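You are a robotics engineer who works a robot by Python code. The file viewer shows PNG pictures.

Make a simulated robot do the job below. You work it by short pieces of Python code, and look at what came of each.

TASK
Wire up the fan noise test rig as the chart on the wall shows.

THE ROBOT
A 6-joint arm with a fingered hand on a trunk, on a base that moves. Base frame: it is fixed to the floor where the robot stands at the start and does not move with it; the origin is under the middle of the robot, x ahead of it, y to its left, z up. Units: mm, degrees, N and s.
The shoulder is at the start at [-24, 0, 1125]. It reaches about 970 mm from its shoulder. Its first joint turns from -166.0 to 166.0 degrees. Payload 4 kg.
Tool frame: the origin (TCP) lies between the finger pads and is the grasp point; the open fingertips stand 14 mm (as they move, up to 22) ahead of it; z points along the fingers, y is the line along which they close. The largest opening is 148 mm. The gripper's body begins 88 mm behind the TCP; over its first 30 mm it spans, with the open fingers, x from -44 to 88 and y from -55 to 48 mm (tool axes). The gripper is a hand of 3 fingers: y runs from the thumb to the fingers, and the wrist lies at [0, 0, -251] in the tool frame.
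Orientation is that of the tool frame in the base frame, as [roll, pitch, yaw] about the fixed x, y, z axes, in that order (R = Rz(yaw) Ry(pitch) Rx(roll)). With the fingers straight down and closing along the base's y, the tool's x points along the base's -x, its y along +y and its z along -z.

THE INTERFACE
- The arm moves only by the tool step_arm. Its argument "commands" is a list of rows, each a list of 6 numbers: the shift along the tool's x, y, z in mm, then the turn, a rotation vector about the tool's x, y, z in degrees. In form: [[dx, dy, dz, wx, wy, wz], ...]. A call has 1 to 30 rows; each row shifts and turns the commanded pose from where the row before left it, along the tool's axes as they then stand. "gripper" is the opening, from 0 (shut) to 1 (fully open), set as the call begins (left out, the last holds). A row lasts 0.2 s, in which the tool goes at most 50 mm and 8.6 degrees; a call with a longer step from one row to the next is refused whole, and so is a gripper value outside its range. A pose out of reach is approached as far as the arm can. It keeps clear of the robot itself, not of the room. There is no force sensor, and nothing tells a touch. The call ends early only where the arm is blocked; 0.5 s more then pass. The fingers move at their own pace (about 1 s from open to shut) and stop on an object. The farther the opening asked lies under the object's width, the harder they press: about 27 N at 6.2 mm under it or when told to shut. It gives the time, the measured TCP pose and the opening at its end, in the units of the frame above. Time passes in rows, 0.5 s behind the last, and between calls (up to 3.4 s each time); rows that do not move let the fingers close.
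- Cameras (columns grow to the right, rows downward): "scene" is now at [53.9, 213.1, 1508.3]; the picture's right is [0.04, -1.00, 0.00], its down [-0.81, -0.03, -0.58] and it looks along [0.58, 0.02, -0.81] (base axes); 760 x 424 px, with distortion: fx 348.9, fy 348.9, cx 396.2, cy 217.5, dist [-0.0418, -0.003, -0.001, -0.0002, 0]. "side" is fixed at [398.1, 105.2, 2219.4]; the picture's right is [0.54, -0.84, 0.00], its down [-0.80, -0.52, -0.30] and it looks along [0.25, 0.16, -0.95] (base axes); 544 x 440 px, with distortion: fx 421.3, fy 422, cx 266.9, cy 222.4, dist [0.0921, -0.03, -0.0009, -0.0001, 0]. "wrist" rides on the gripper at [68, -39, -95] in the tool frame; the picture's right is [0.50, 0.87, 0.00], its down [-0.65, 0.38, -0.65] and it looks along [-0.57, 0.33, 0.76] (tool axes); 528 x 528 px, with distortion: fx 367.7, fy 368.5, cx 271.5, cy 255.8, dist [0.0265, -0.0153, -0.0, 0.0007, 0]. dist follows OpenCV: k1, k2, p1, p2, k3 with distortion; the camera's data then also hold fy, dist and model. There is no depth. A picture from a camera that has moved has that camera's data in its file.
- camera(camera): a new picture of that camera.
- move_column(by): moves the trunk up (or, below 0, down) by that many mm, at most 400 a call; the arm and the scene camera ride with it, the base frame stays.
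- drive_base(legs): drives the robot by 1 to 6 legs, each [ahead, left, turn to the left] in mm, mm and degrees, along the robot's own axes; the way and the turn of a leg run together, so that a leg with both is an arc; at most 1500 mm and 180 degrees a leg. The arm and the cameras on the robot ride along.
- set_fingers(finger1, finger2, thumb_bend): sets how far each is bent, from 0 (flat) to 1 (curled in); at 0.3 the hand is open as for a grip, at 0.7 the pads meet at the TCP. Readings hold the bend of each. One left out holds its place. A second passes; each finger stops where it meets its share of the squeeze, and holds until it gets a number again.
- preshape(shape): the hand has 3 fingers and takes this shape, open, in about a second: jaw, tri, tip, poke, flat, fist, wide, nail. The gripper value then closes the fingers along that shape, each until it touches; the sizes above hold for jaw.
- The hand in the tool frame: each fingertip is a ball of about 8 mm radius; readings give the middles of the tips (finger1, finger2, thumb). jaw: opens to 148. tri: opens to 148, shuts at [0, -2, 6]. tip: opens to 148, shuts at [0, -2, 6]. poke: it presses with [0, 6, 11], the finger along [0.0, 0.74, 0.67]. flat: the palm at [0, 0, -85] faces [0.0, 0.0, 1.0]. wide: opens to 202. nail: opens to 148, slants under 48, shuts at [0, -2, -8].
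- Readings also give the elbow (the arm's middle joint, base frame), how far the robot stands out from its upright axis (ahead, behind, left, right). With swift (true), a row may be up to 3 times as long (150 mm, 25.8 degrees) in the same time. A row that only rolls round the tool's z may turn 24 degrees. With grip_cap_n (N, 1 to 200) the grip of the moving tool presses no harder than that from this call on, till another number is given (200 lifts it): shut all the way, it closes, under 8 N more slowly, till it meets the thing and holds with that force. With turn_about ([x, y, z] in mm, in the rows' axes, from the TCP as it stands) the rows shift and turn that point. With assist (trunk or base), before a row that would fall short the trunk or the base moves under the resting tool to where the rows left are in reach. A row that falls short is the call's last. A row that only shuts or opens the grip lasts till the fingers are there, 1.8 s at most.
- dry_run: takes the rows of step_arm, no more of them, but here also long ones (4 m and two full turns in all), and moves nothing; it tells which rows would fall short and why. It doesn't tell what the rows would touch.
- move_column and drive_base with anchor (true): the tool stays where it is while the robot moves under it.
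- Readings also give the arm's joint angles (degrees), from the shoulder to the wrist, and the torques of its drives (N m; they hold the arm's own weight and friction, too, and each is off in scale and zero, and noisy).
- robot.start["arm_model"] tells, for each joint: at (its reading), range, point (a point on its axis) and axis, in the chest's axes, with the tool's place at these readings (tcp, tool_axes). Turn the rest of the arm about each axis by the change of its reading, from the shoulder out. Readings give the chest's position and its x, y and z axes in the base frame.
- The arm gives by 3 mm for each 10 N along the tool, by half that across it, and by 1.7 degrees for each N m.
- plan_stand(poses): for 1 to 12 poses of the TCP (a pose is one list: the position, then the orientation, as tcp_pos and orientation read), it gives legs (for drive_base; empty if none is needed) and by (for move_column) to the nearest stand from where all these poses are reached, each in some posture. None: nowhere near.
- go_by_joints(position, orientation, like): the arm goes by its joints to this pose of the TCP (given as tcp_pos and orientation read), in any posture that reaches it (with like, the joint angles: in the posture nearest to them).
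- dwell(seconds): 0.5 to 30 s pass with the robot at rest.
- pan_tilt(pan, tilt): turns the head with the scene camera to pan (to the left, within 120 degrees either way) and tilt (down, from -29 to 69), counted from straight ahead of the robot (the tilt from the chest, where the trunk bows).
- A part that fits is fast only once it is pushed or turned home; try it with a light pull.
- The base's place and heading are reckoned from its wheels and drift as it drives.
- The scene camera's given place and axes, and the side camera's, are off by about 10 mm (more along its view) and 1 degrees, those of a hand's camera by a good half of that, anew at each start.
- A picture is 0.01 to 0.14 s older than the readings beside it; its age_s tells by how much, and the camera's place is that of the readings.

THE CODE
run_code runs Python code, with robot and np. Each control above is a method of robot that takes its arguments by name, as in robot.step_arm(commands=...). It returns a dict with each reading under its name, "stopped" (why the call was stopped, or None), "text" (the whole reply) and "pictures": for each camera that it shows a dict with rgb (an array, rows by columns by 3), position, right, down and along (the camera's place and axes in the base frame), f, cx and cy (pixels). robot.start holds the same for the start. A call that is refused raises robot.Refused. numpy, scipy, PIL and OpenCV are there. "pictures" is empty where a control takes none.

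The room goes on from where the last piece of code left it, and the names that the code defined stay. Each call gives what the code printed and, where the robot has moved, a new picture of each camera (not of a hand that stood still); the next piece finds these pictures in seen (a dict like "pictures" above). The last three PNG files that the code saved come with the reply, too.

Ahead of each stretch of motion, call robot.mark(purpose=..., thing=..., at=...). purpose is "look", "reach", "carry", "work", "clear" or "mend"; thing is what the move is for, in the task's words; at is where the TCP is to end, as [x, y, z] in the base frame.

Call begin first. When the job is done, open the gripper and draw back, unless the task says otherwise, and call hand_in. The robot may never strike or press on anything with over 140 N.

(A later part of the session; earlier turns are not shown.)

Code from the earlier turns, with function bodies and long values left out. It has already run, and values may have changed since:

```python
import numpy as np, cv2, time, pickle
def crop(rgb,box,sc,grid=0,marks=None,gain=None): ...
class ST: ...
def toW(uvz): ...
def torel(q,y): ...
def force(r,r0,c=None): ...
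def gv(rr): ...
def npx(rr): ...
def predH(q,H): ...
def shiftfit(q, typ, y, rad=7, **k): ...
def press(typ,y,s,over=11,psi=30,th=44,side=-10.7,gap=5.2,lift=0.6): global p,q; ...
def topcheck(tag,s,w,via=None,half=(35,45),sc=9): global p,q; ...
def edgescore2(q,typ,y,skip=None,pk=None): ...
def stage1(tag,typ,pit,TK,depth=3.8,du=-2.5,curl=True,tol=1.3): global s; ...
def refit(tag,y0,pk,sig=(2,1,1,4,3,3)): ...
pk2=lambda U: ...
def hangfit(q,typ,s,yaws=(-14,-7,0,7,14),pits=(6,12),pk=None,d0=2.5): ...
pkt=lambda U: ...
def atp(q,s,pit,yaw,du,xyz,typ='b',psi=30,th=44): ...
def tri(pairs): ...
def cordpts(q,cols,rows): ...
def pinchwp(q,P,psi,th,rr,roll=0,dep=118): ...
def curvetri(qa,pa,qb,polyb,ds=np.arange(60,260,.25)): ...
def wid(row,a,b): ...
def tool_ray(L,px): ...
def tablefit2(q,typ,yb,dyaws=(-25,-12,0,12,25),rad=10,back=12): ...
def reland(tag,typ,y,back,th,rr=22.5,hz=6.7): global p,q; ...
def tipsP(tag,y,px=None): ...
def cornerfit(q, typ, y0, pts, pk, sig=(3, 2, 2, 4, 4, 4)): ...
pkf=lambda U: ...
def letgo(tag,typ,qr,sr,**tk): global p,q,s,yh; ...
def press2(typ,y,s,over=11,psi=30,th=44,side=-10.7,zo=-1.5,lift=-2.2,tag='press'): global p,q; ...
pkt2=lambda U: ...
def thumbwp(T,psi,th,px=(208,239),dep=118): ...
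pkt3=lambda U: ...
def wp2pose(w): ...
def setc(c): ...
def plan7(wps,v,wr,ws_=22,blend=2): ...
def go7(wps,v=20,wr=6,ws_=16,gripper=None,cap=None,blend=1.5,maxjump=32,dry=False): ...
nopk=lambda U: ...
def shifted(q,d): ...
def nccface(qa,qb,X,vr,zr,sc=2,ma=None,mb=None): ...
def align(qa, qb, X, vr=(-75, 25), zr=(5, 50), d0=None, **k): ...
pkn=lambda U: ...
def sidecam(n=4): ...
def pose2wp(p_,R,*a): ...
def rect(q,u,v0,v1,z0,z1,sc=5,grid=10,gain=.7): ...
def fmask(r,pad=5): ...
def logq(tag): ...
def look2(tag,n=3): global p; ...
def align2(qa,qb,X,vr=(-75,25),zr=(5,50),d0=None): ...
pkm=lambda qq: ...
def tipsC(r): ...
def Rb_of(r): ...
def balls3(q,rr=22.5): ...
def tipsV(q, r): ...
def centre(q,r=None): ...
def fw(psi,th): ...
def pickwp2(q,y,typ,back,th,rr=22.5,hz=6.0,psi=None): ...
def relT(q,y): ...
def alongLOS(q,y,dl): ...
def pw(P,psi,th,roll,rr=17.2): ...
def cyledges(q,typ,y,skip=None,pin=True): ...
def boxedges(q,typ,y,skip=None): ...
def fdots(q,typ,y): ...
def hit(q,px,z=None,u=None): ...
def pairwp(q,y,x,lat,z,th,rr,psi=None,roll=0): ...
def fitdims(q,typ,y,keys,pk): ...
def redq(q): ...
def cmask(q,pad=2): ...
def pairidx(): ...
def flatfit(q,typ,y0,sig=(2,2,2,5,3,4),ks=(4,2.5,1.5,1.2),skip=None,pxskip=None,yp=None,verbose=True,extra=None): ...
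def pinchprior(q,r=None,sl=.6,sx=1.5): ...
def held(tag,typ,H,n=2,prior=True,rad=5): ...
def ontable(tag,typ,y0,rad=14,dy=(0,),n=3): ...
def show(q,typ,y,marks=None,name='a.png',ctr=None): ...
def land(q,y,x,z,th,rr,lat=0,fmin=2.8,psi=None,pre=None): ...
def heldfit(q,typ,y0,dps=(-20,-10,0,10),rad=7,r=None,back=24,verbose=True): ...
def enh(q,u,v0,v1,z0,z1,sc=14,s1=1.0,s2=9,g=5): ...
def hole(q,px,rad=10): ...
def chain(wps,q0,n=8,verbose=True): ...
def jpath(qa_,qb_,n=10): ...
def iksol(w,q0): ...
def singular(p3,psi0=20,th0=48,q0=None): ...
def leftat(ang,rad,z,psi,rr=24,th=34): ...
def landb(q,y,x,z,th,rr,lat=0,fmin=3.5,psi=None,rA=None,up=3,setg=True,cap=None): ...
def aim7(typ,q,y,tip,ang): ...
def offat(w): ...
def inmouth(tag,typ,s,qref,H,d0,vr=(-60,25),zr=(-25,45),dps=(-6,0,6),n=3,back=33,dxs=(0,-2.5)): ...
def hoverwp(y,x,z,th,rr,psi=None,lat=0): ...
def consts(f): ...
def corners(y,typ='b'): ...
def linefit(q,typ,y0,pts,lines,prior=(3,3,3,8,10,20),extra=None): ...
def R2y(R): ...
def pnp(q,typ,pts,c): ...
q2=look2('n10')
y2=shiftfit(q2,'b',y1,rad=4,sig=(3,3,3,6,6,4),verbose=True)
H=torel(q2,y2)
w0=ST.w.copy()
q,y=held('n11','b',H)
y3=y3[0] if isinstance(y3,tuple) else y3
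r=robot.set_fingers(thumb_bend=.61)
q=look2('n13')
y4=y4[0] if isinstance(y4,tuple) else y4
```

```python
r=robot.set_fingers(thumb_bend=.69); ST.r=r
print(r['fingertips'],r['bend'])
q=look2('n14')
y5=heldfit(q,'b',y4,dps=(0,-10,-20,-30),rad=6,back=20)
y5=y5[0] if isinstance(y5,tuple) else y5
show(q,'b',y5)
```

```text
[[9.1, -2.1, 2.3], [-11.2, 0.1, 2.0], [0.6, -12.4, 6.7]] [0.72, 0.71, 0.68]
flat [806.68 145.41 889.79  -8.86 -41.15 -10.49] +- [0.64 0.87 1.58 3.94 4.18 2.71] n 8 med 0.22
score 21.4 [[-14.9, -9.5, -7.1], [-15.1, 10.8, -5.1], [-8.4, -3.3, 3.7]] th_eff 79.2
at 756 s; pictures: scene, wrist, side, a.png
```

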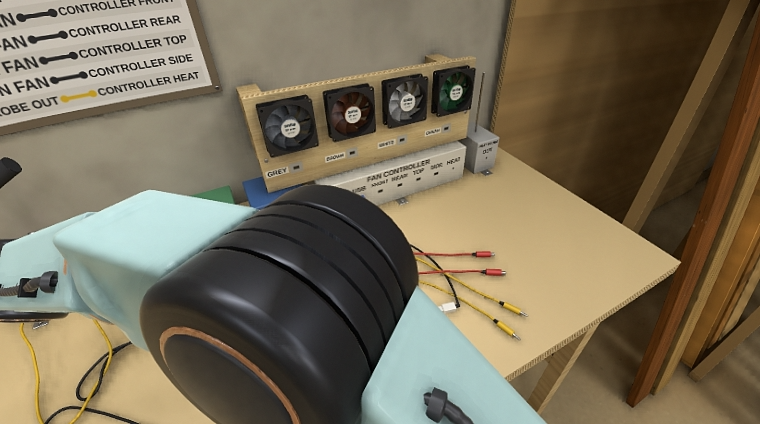

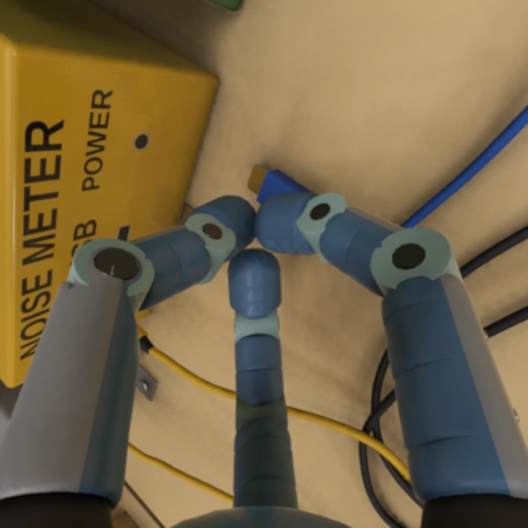

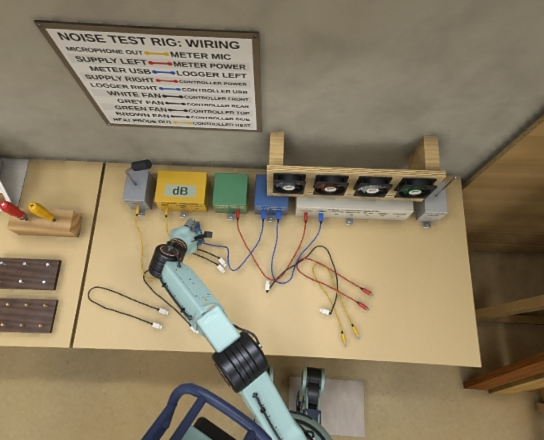

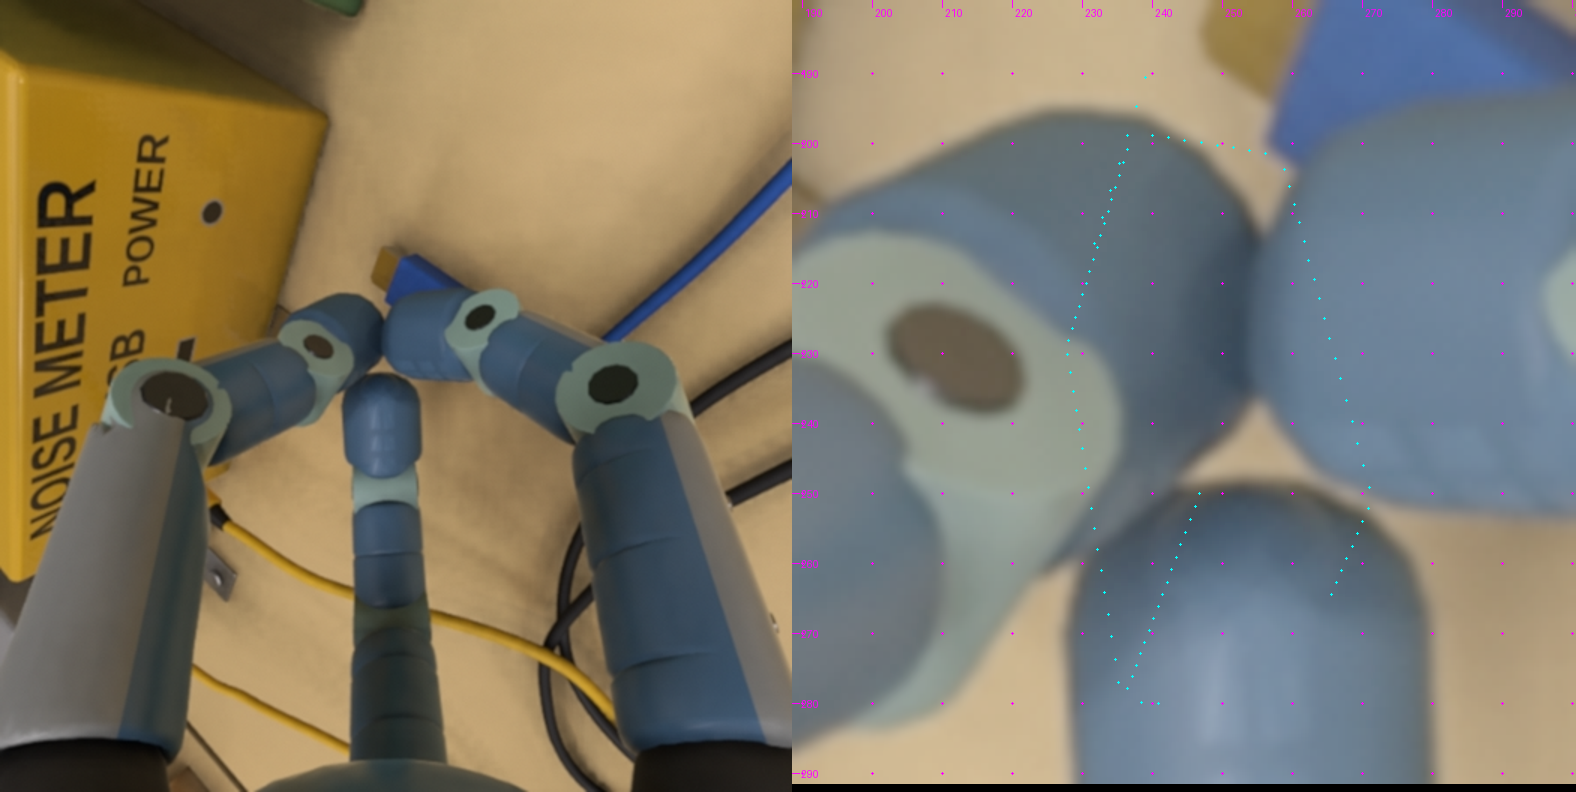

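```python
A=hit(q,(264,184),z=865); A2=hit(q,(272,170),z=865); B2=hit(q,(305,193),z=863); d=A2-B2; yaw=np.degrees(np.arctan2(d[1],d[0])); print(A,yaw)
y0=np.r_[A[:2],860.5,yaw,0,0]
y=shiftfit(q,'b',y0,rad=6,sig=(3,3,1,8,.5,1),pxskip=cmask(q) if False else None); show(q,'b',y)
```

```text
[815.67 140.03 865.  ] -4.885082337998455
flat [814.03 141.61 860.1   -2.5    0.19  -0.2 ] +- [0.2  0.24 0.6  0.55 0.52 0.95] n 46 med 0.19
at 756 s; pictures: a.png
```

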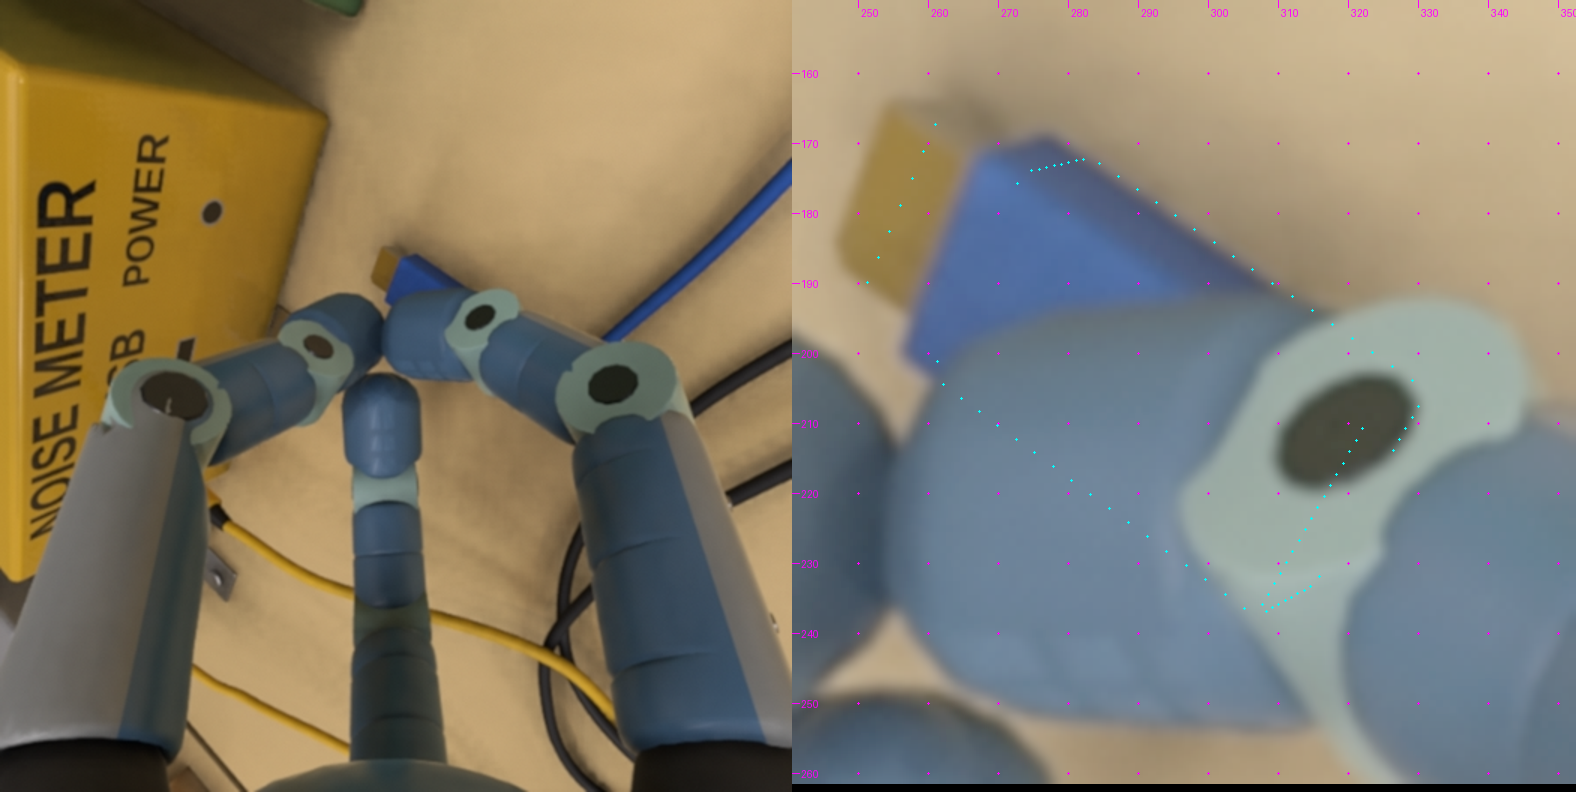

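```python
y[0]+=3; y[1]-=0.5
w=pairwp(q,y,-35.5,0,0,34,16.5)
ST.thing="blue cable's free plug (dropped; for METER USB)"
robot.mark(purpose="mend", thing=ST.thing, at=list(np.round(toW(w[:3]),0)))
r=go7([w+[0,0,16,0,0,0]],v=5,wr=3,gripper=gv(16.5),cap=14)
rA=r; print(r['fingertips'],r['shape'])
q,y=ontable('n15','b',y,rad=6)
show(q,'b',y)
```

```text
t 758.1 6 rows; at [784.48 143.53 885.11  -2.5   34.     0.  ] -120.00000000000003 err [ 0.79 -1.25  0.12 -0.08  0.   -0.1 ] q [-38.1, 30.1, 0.0, 76.0, -42.2, 42.9, -117.0]
[[12.5, 7.5, -10.2], [-10.4, 7.2, -10.4], [0.8, -18.1, -9.6]] nail
flat [816.87 140.94 859.73  -1.82   0.25  -0.55] +- [0.41 0.47 0.94 0.68 0.49 0.98] n 31 med 0.03
tips in plug frame [[-35.2, -13.1, 17.8], [-34.8, 9.8, 18.3], [-13.4, -1.8, 31.6]]
at 758 s; pictures: scene, wrist, side, a.png
```

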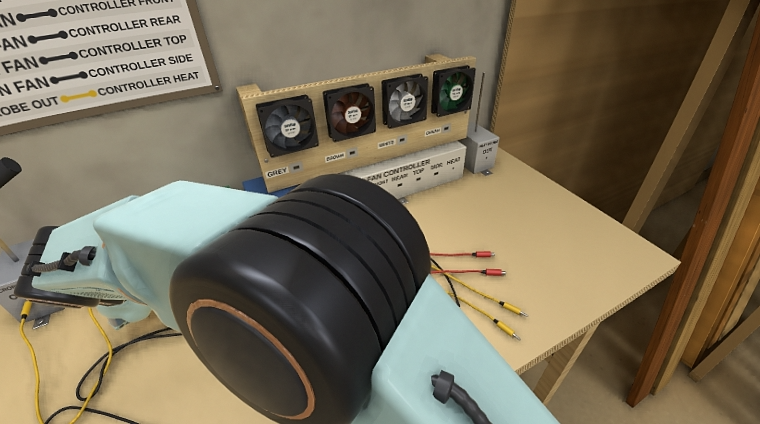

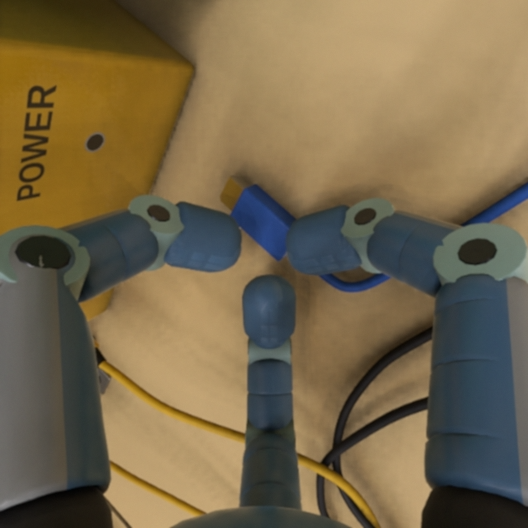

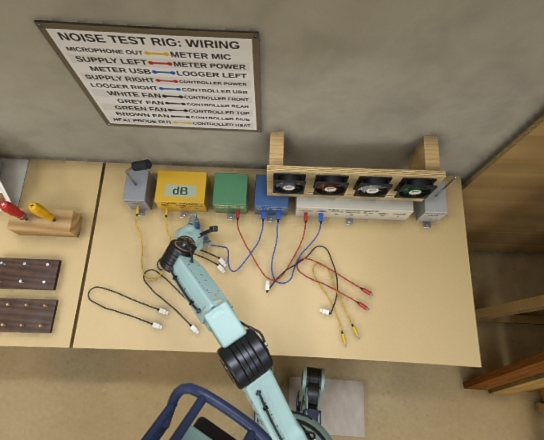

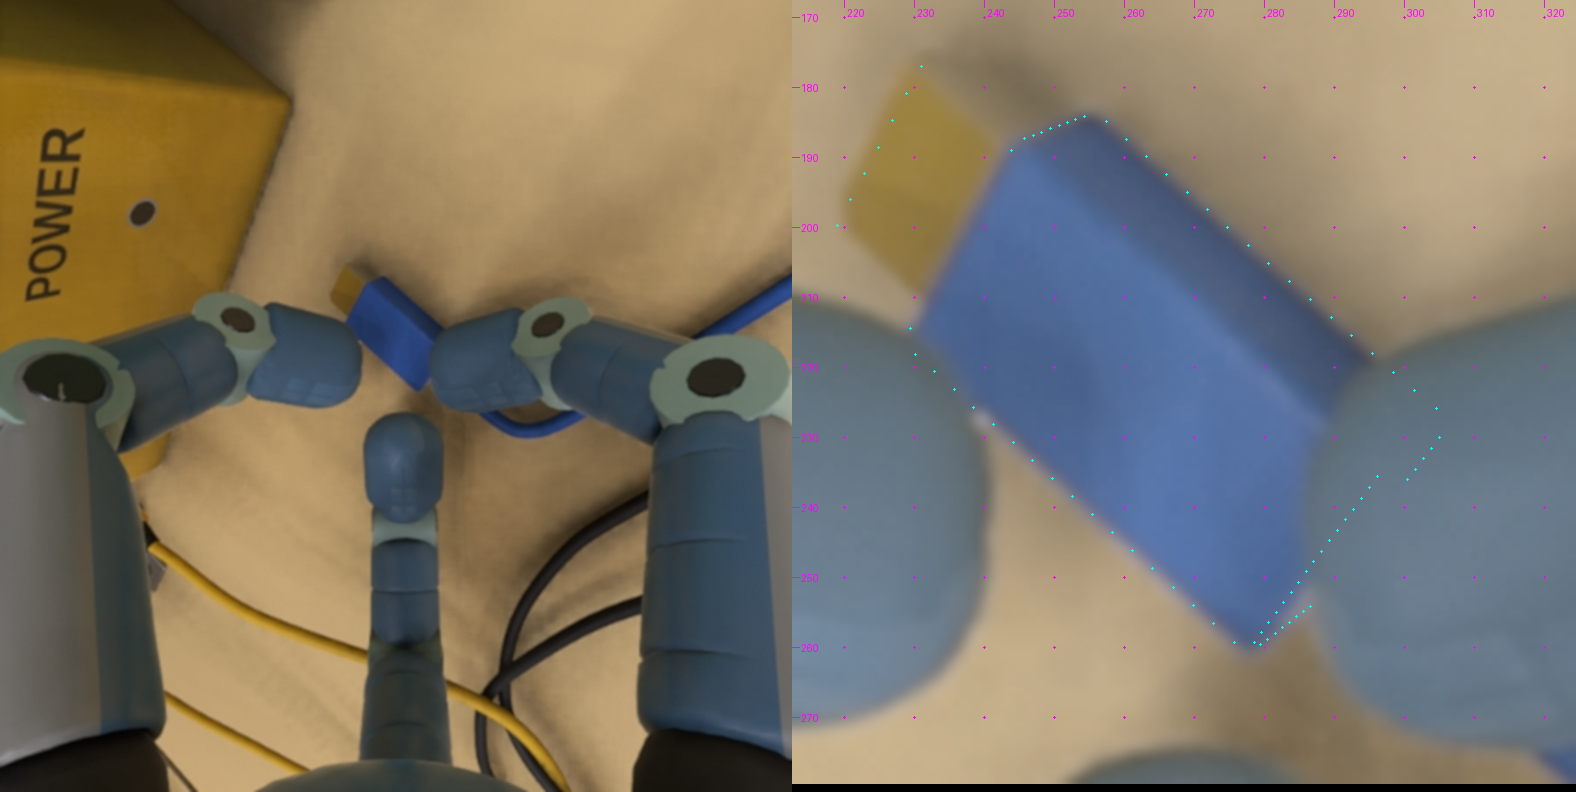

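```python
y[5]=0
out=landb(q,y,-35.8,0,34,17.2,cap=14,rA=rA)
q1,y1=ontable('n16','b',y,rad=4)
show(q1,'b',y1)
```

```text
t 759.0 3 rows; at [783.51 144.12 876.77  -1.82  34.     0.  ] -120.00000000000003 err [-0.93 -1.35 -0.04  0.04  0.   -0.1 ] q [-38.0, 30.2, 0.0, 77.3, -42.9, 41.3, -116.8]
t 760.1 3 rows; at [783.51 144.12 869.77  -1.82  34.     0.  ] -120.00000000000003 err [-1.15 -0.41  4.17  0.14 -0.2   0.  ] q [-37.9, 30.5, 0.0, 77.5, -43.0, 40.8, -116.5]
[-0.07  0.17 -5.03] [ 14.8   6.7  -9.8 -14.2   7.   -7.9   0.3 -16.8  -8.2]
flat [818.08 142.65 860.41  -1.83   0.15  -0.55] +- [0.13 0.26 0.41 0.48 0.44 0.97] n 47 med 0.12
tips in plug frame [[-36.7, -15.1, 4.6], [-36.0, 13.9, 3.1], [-16.3, -0.7, 16.4]]
at 760 s; pictures: scene, wrist, side, a.png
```

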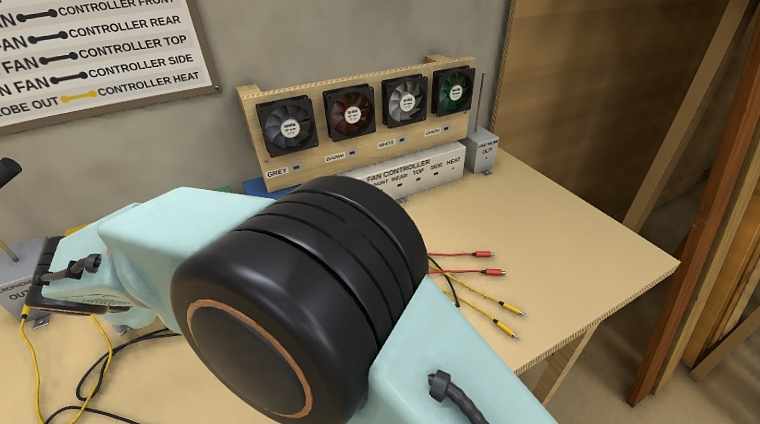

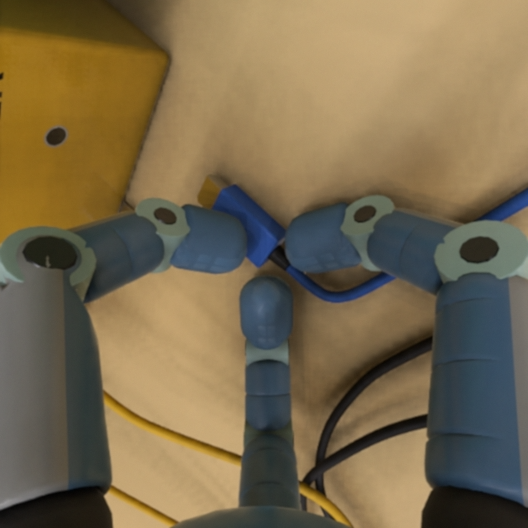

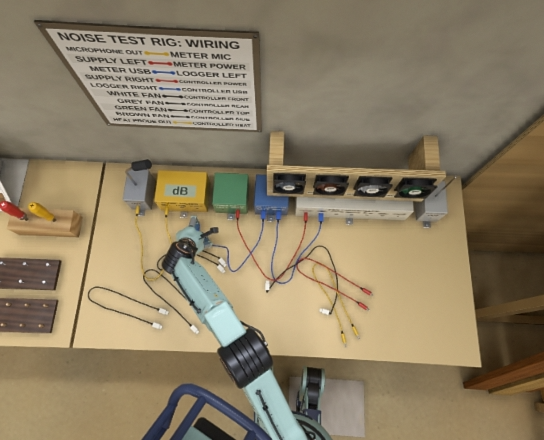

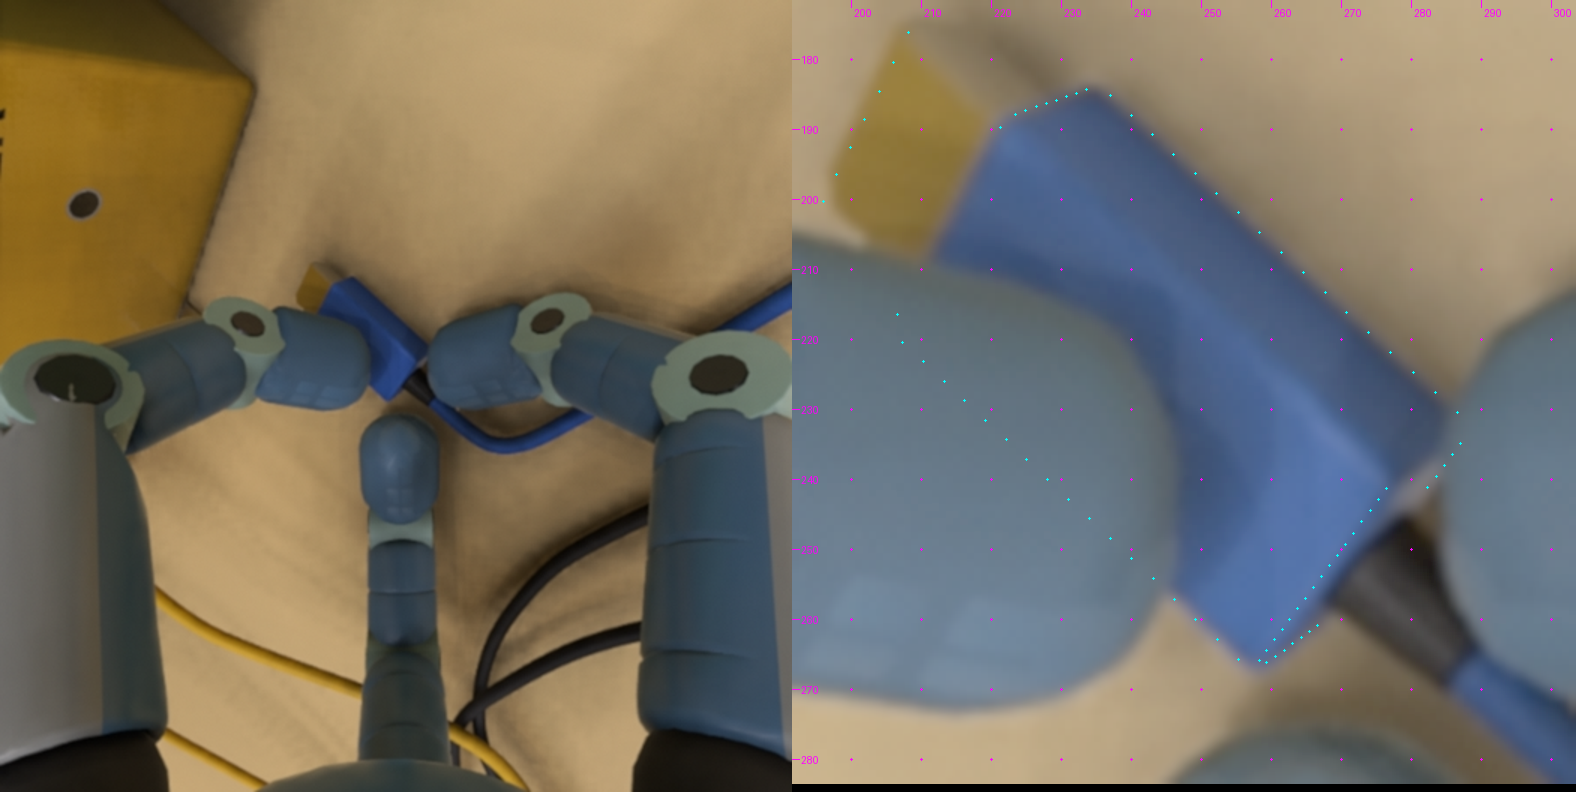

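```python
r=robot.set_fingers(finger1=.82,finger2=.82); ST.r=r
print(r['fingertips'],r['bend'],force(r,rA)[0])
q2=look2('n17')
y2=shiftfit(q2,'b',y1,rad=6,sig=(3,3,3,6,6,4),verbose=True); relT(q2,y2)
show(q2,'b',y2)
```

```text
[[13.1, 5.3, -6.7], [-12.2, 4.6, -6.7], [0.3, -16.8, -8.2]] [0.72, 0.72, 0.58] [ 0.87 -0.31 -4.49]
flat [818.21 143.91 860.29  -0.49  -0.12  -2.22] +- [0.12 0.26 0.43 0.65 0.94 2.17] n 50 med 0.07
tips in plug frame [[-34.5, -13.9, 2.3], [-33.4, 11.3, 3.7], [-16.7, -2.0, 16.3]]
at 761 s; pictures: scene, wrist, side, a.png
```

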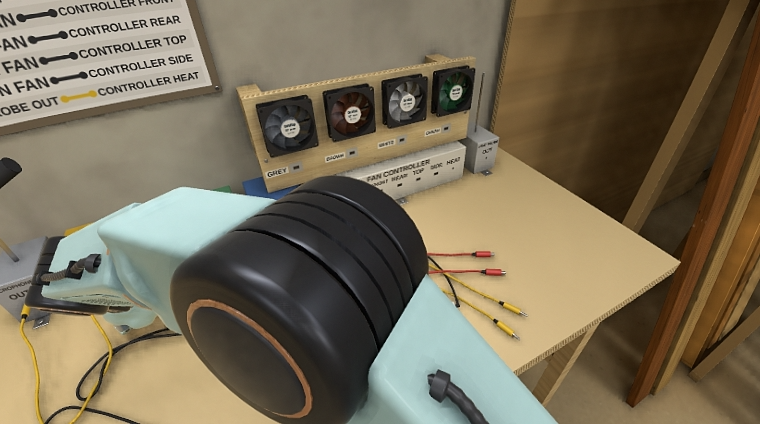

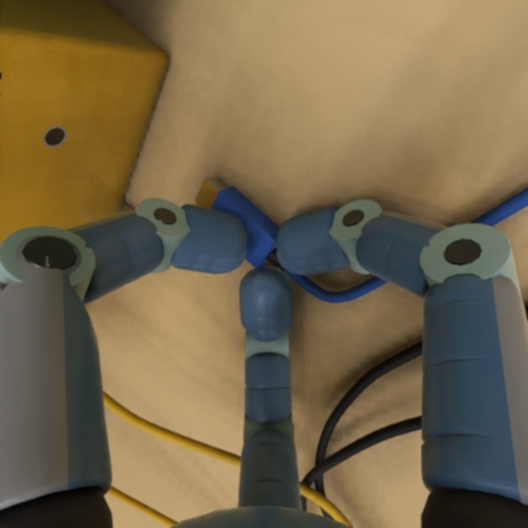

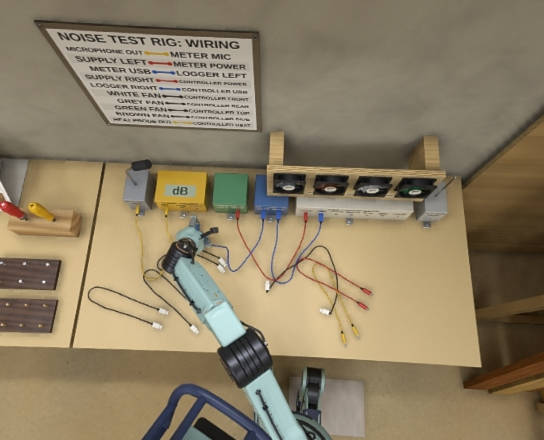

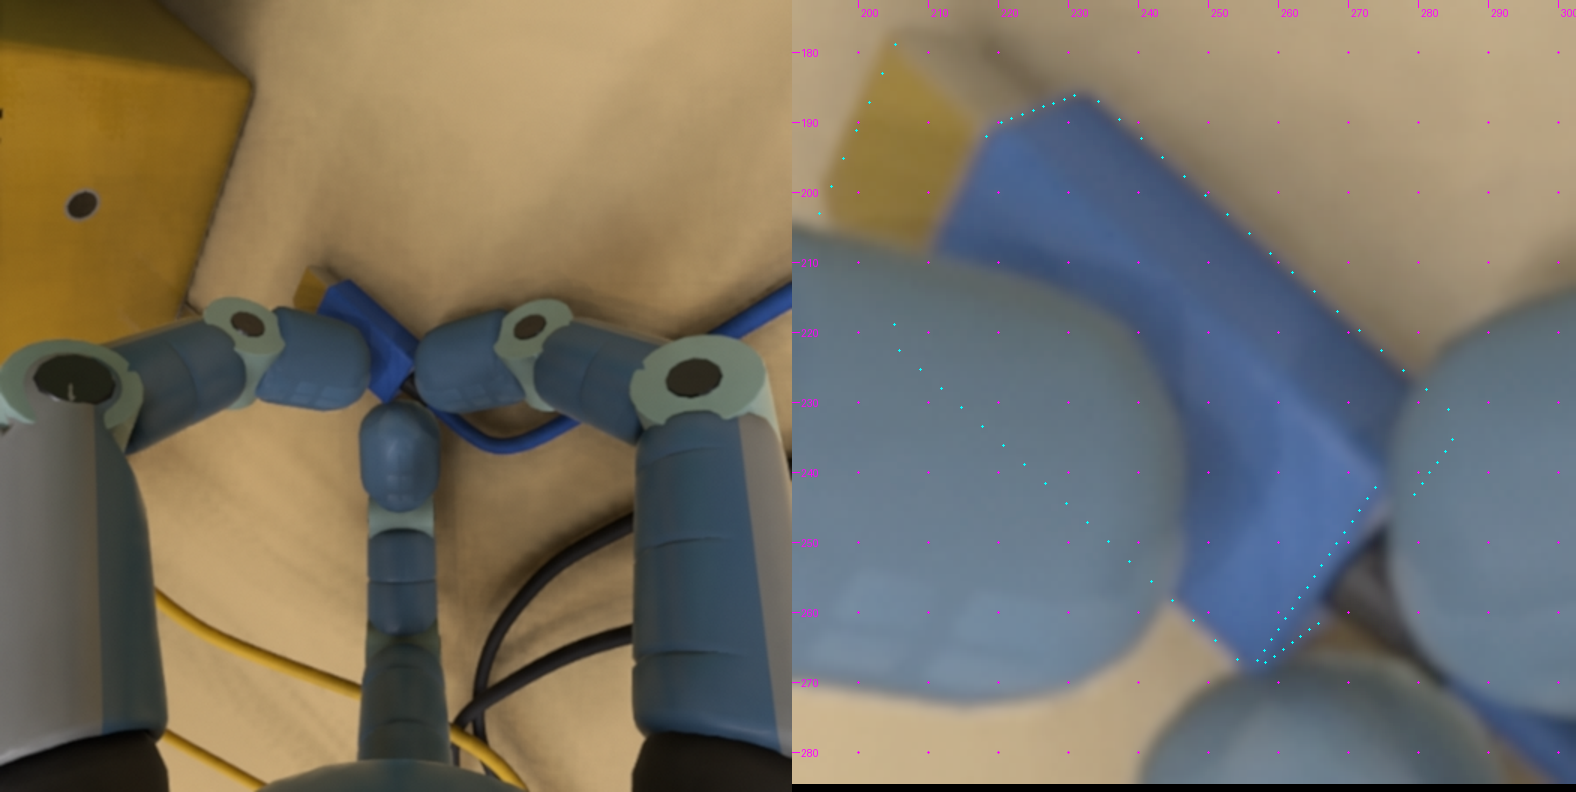

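```python
robot.mark(purpose="carry", thing="blue cable's free plug to METER USB", at=list(np.round(toW(np.array([828,194,900.])),0)))
w0=ST.w.copy()
r=go7([w0+[0,0,3.5,0,0,0]],v=0.9,blend=0.5); print(r['fingertips'],force(r,rA)[0])
q2=look2('n18')
y2=shiftfit(q2,'b',y2,rad=9,sig=(3,3,3,6,6,4),verbose=True); relT(q2,y2)
show(q2,'b',y2)
```

```text
t 762.5 5 rows; at [783.51 144.12 873.27  -1.82  34.     0.  ] -120.00000000000003 err [-1.04 -1.4   0.37  0.14 -0.2  -0.1 ] q [-37.9, 30.4, 0.0, 77.6, -43.1, 40.9, -116.4]
[[8.2, 5.5, -5.9], [-9.2, 3.4, -4.9], [0.3, -16.8, -8.2]] [ 0.1   0.27 -0.58]
flat [822.53 145.16 853.36  -0.01  -9.28  -1.43] +- [0.22 0.5  0.81 0.76 0.94 2.08] n 41 med 0.16
tips in plug frame [[-38.2, -10.7, 4.3], [-35.4, 6.6, 5.5], [-23.2, -3.7, 21.4]]
at 762 s; pictures: scene, wrist, side, a.png
```

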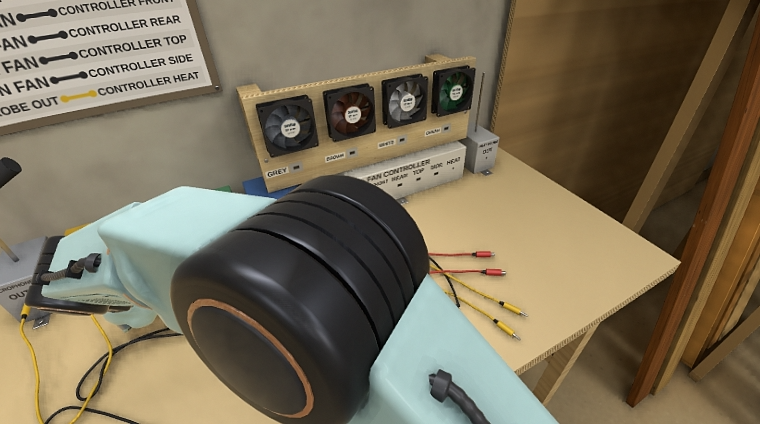

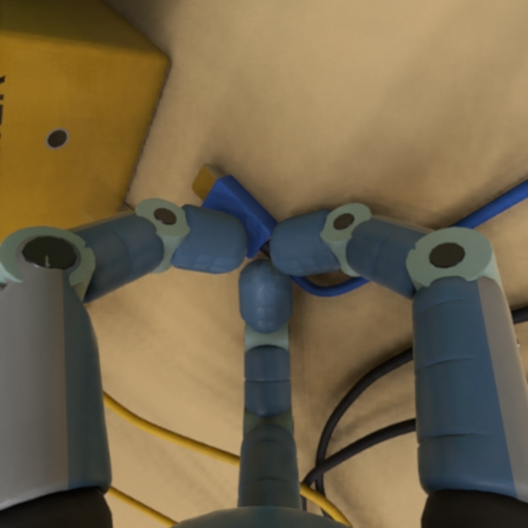

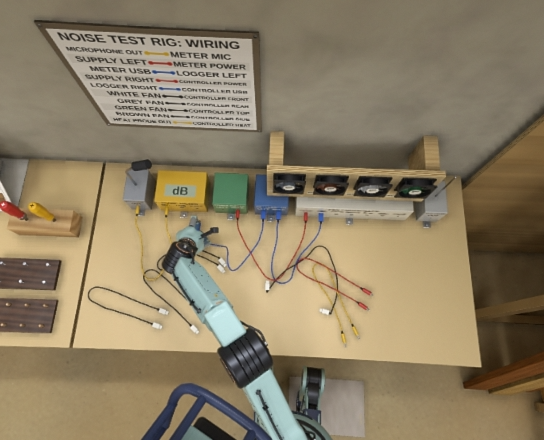

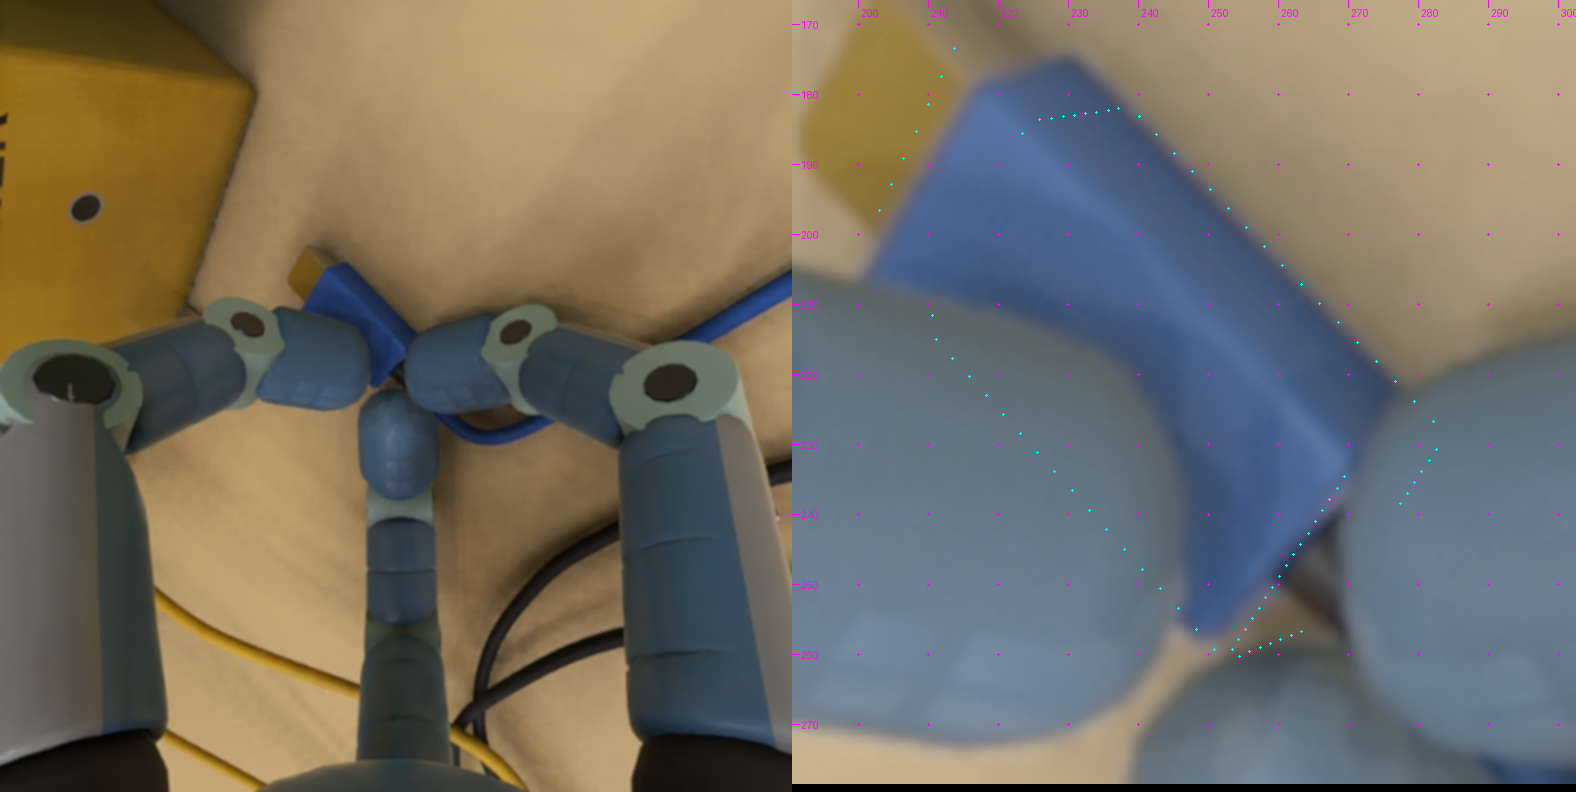

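```python
y2=np.array([822,144,860.3,-4,0,0.]); H=torel(q2,y2)
r=go7([w0+[0,0,9,0,0,0]],v=1.6,blend=0.5); print(r['fingertips'])
r=go7([w0+[0,0,14,0,0,0],w0+[-2,12,38,1,5,0]],v=4.5); print(r['fingertips'],r['bend'])
q=look2('n19')
y=heldfit(q,'b',predH(q,H),dps=(-16,-8,0,8),rad=7,back=33)
y=y[0] if isinstance(y,tuple) else y
show(q,'b',y)
```

```text
t 763.8 5 rows; at [783.51 144.12 878.77  -1.82  34.     0.  ] -120.00000000000003 err [ 0.51  0.24  0.97  0.14 -0.2  -0.1 ] q [-37.9, 30.2, 0.0, 77.0, -42.5, 41.5, -117.3]
[[6.6, 4.5, -2.4], [-9.1, 2.8, -2.7], [0.3, -16.8, -8.2]]
t 765.9 9 rows; at [781.51 156.12 907.77  -0.82  39.     0.  ] -120.00000000000003 err [ 0.51 -1.92  1.04  0.04 -0.    0.1 ] q [-40.1, 27.8, 0.0, 78.7, -49.5, 40.7, -111.4]
[[6.6, 4.5, -2.4], [-9.1, 2.8, -2.7], [0.3, -16.8, -8.2]] [0.73, 0.72, 0.58]
flat [823.33 152.6  894.97  -5.68   3.32  -0.91] +- [0.3  0.55 0.87 1.14 1.85 2.87] n 23 med 0.09
score 33.5 [[-35.6, -8.4, 4.1], [-35.8, 7.3, 5.7], [-22.3, -1.4, 21.4]] th_eff 35.7
at 766 s; pictures: scene, wrist, side, a.png
```

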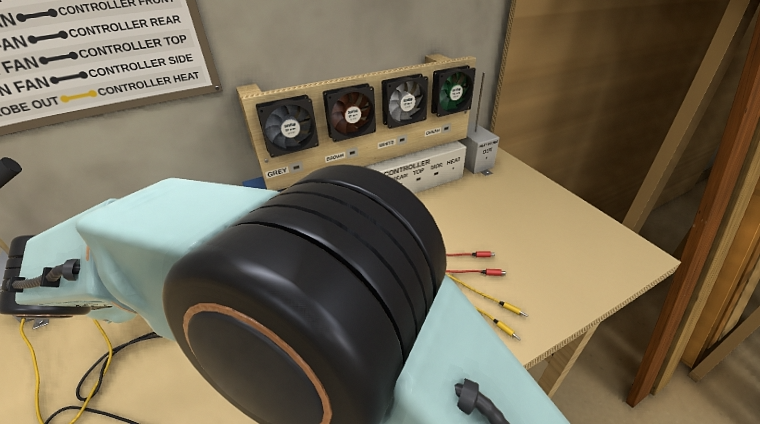

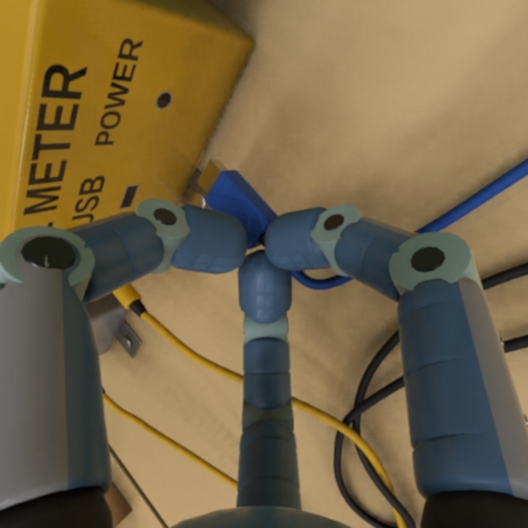

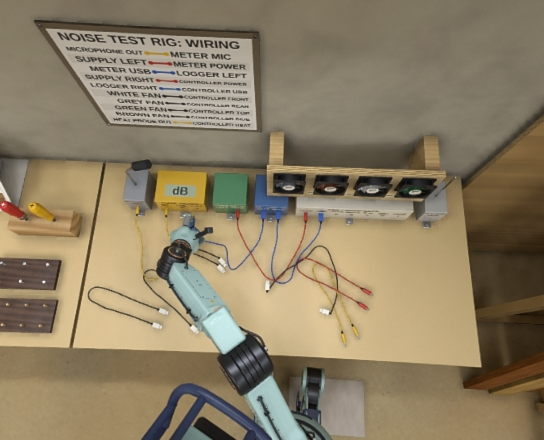

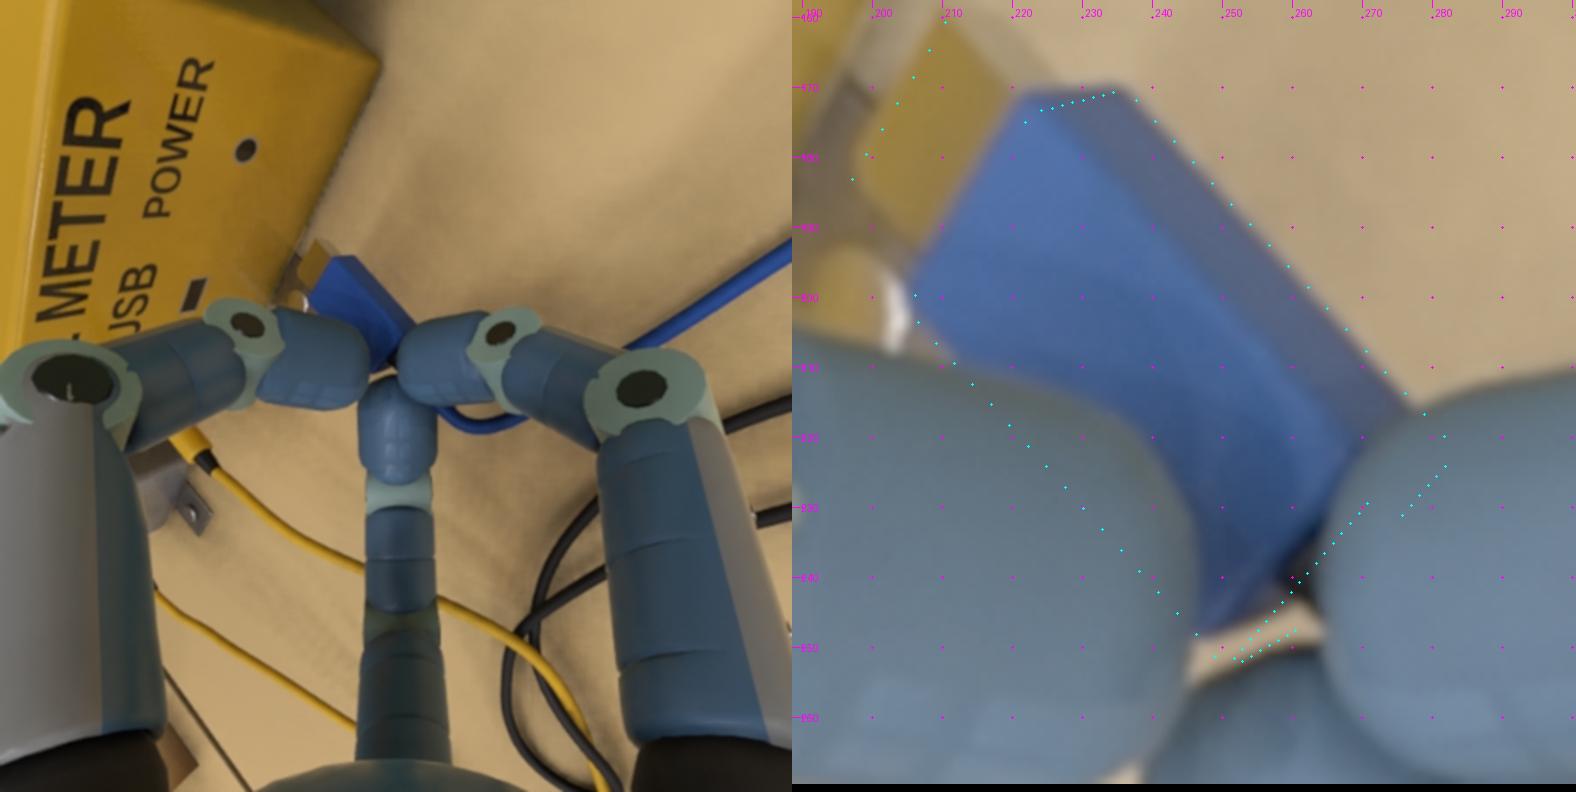

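```python
crop(q['rgb'],(185,150,295,260),9,grid=10,gain=0.6).save('b.png')
yl=linefit(q,'b',y,{'FRB':(235.5,168.8),'FRT':(221,170.3),'FLT':(203.5,199)},{('FRT','RRT'):[(245,194.5),(266,218)],('FRB','RRB'):[(255,191),(275,213.5)],('FLT','RLT'):[(212,208)],('RLT','RRT'):[(265,228),(252,245)]},prior=(5,5,5,8,15,10),extra=pinchprior(q))
relT(q,yl)
yl=flatfit(q,'b',yl,sig=(3,3,3,5,8,5),ks=(1.5,1.2),pxskip=pkm(q) if False else None,extra=pinchprior(q)); relT(q,yl)
show(q,'b',yl)
im=rect(q,860.5,120,230,850,955,sc=8); im.save('c.png')
```

```text
[825.9 154.6 891.5  -3.8  -0.1   2.5] rms 0.88
tips in plug frame [[-38.6, -9.1, 6.0], [-38.3, 6.7, 6.6], [-26.0, -1.3, 23.6]]
flat [825.8  154.52 891.71  -2.27  -2.06   2.64] +- [0.18 0.24 0.37 0.48 0.64 1.61] n 61 med 0.15
tips in plug frame [[-38.8, -8.1, 4.4], [-38.1, 7.7, 5.1], [-26.7, -0.6, 22.5]]
at 766 s; pictures: b.png, a.png, c.png
```

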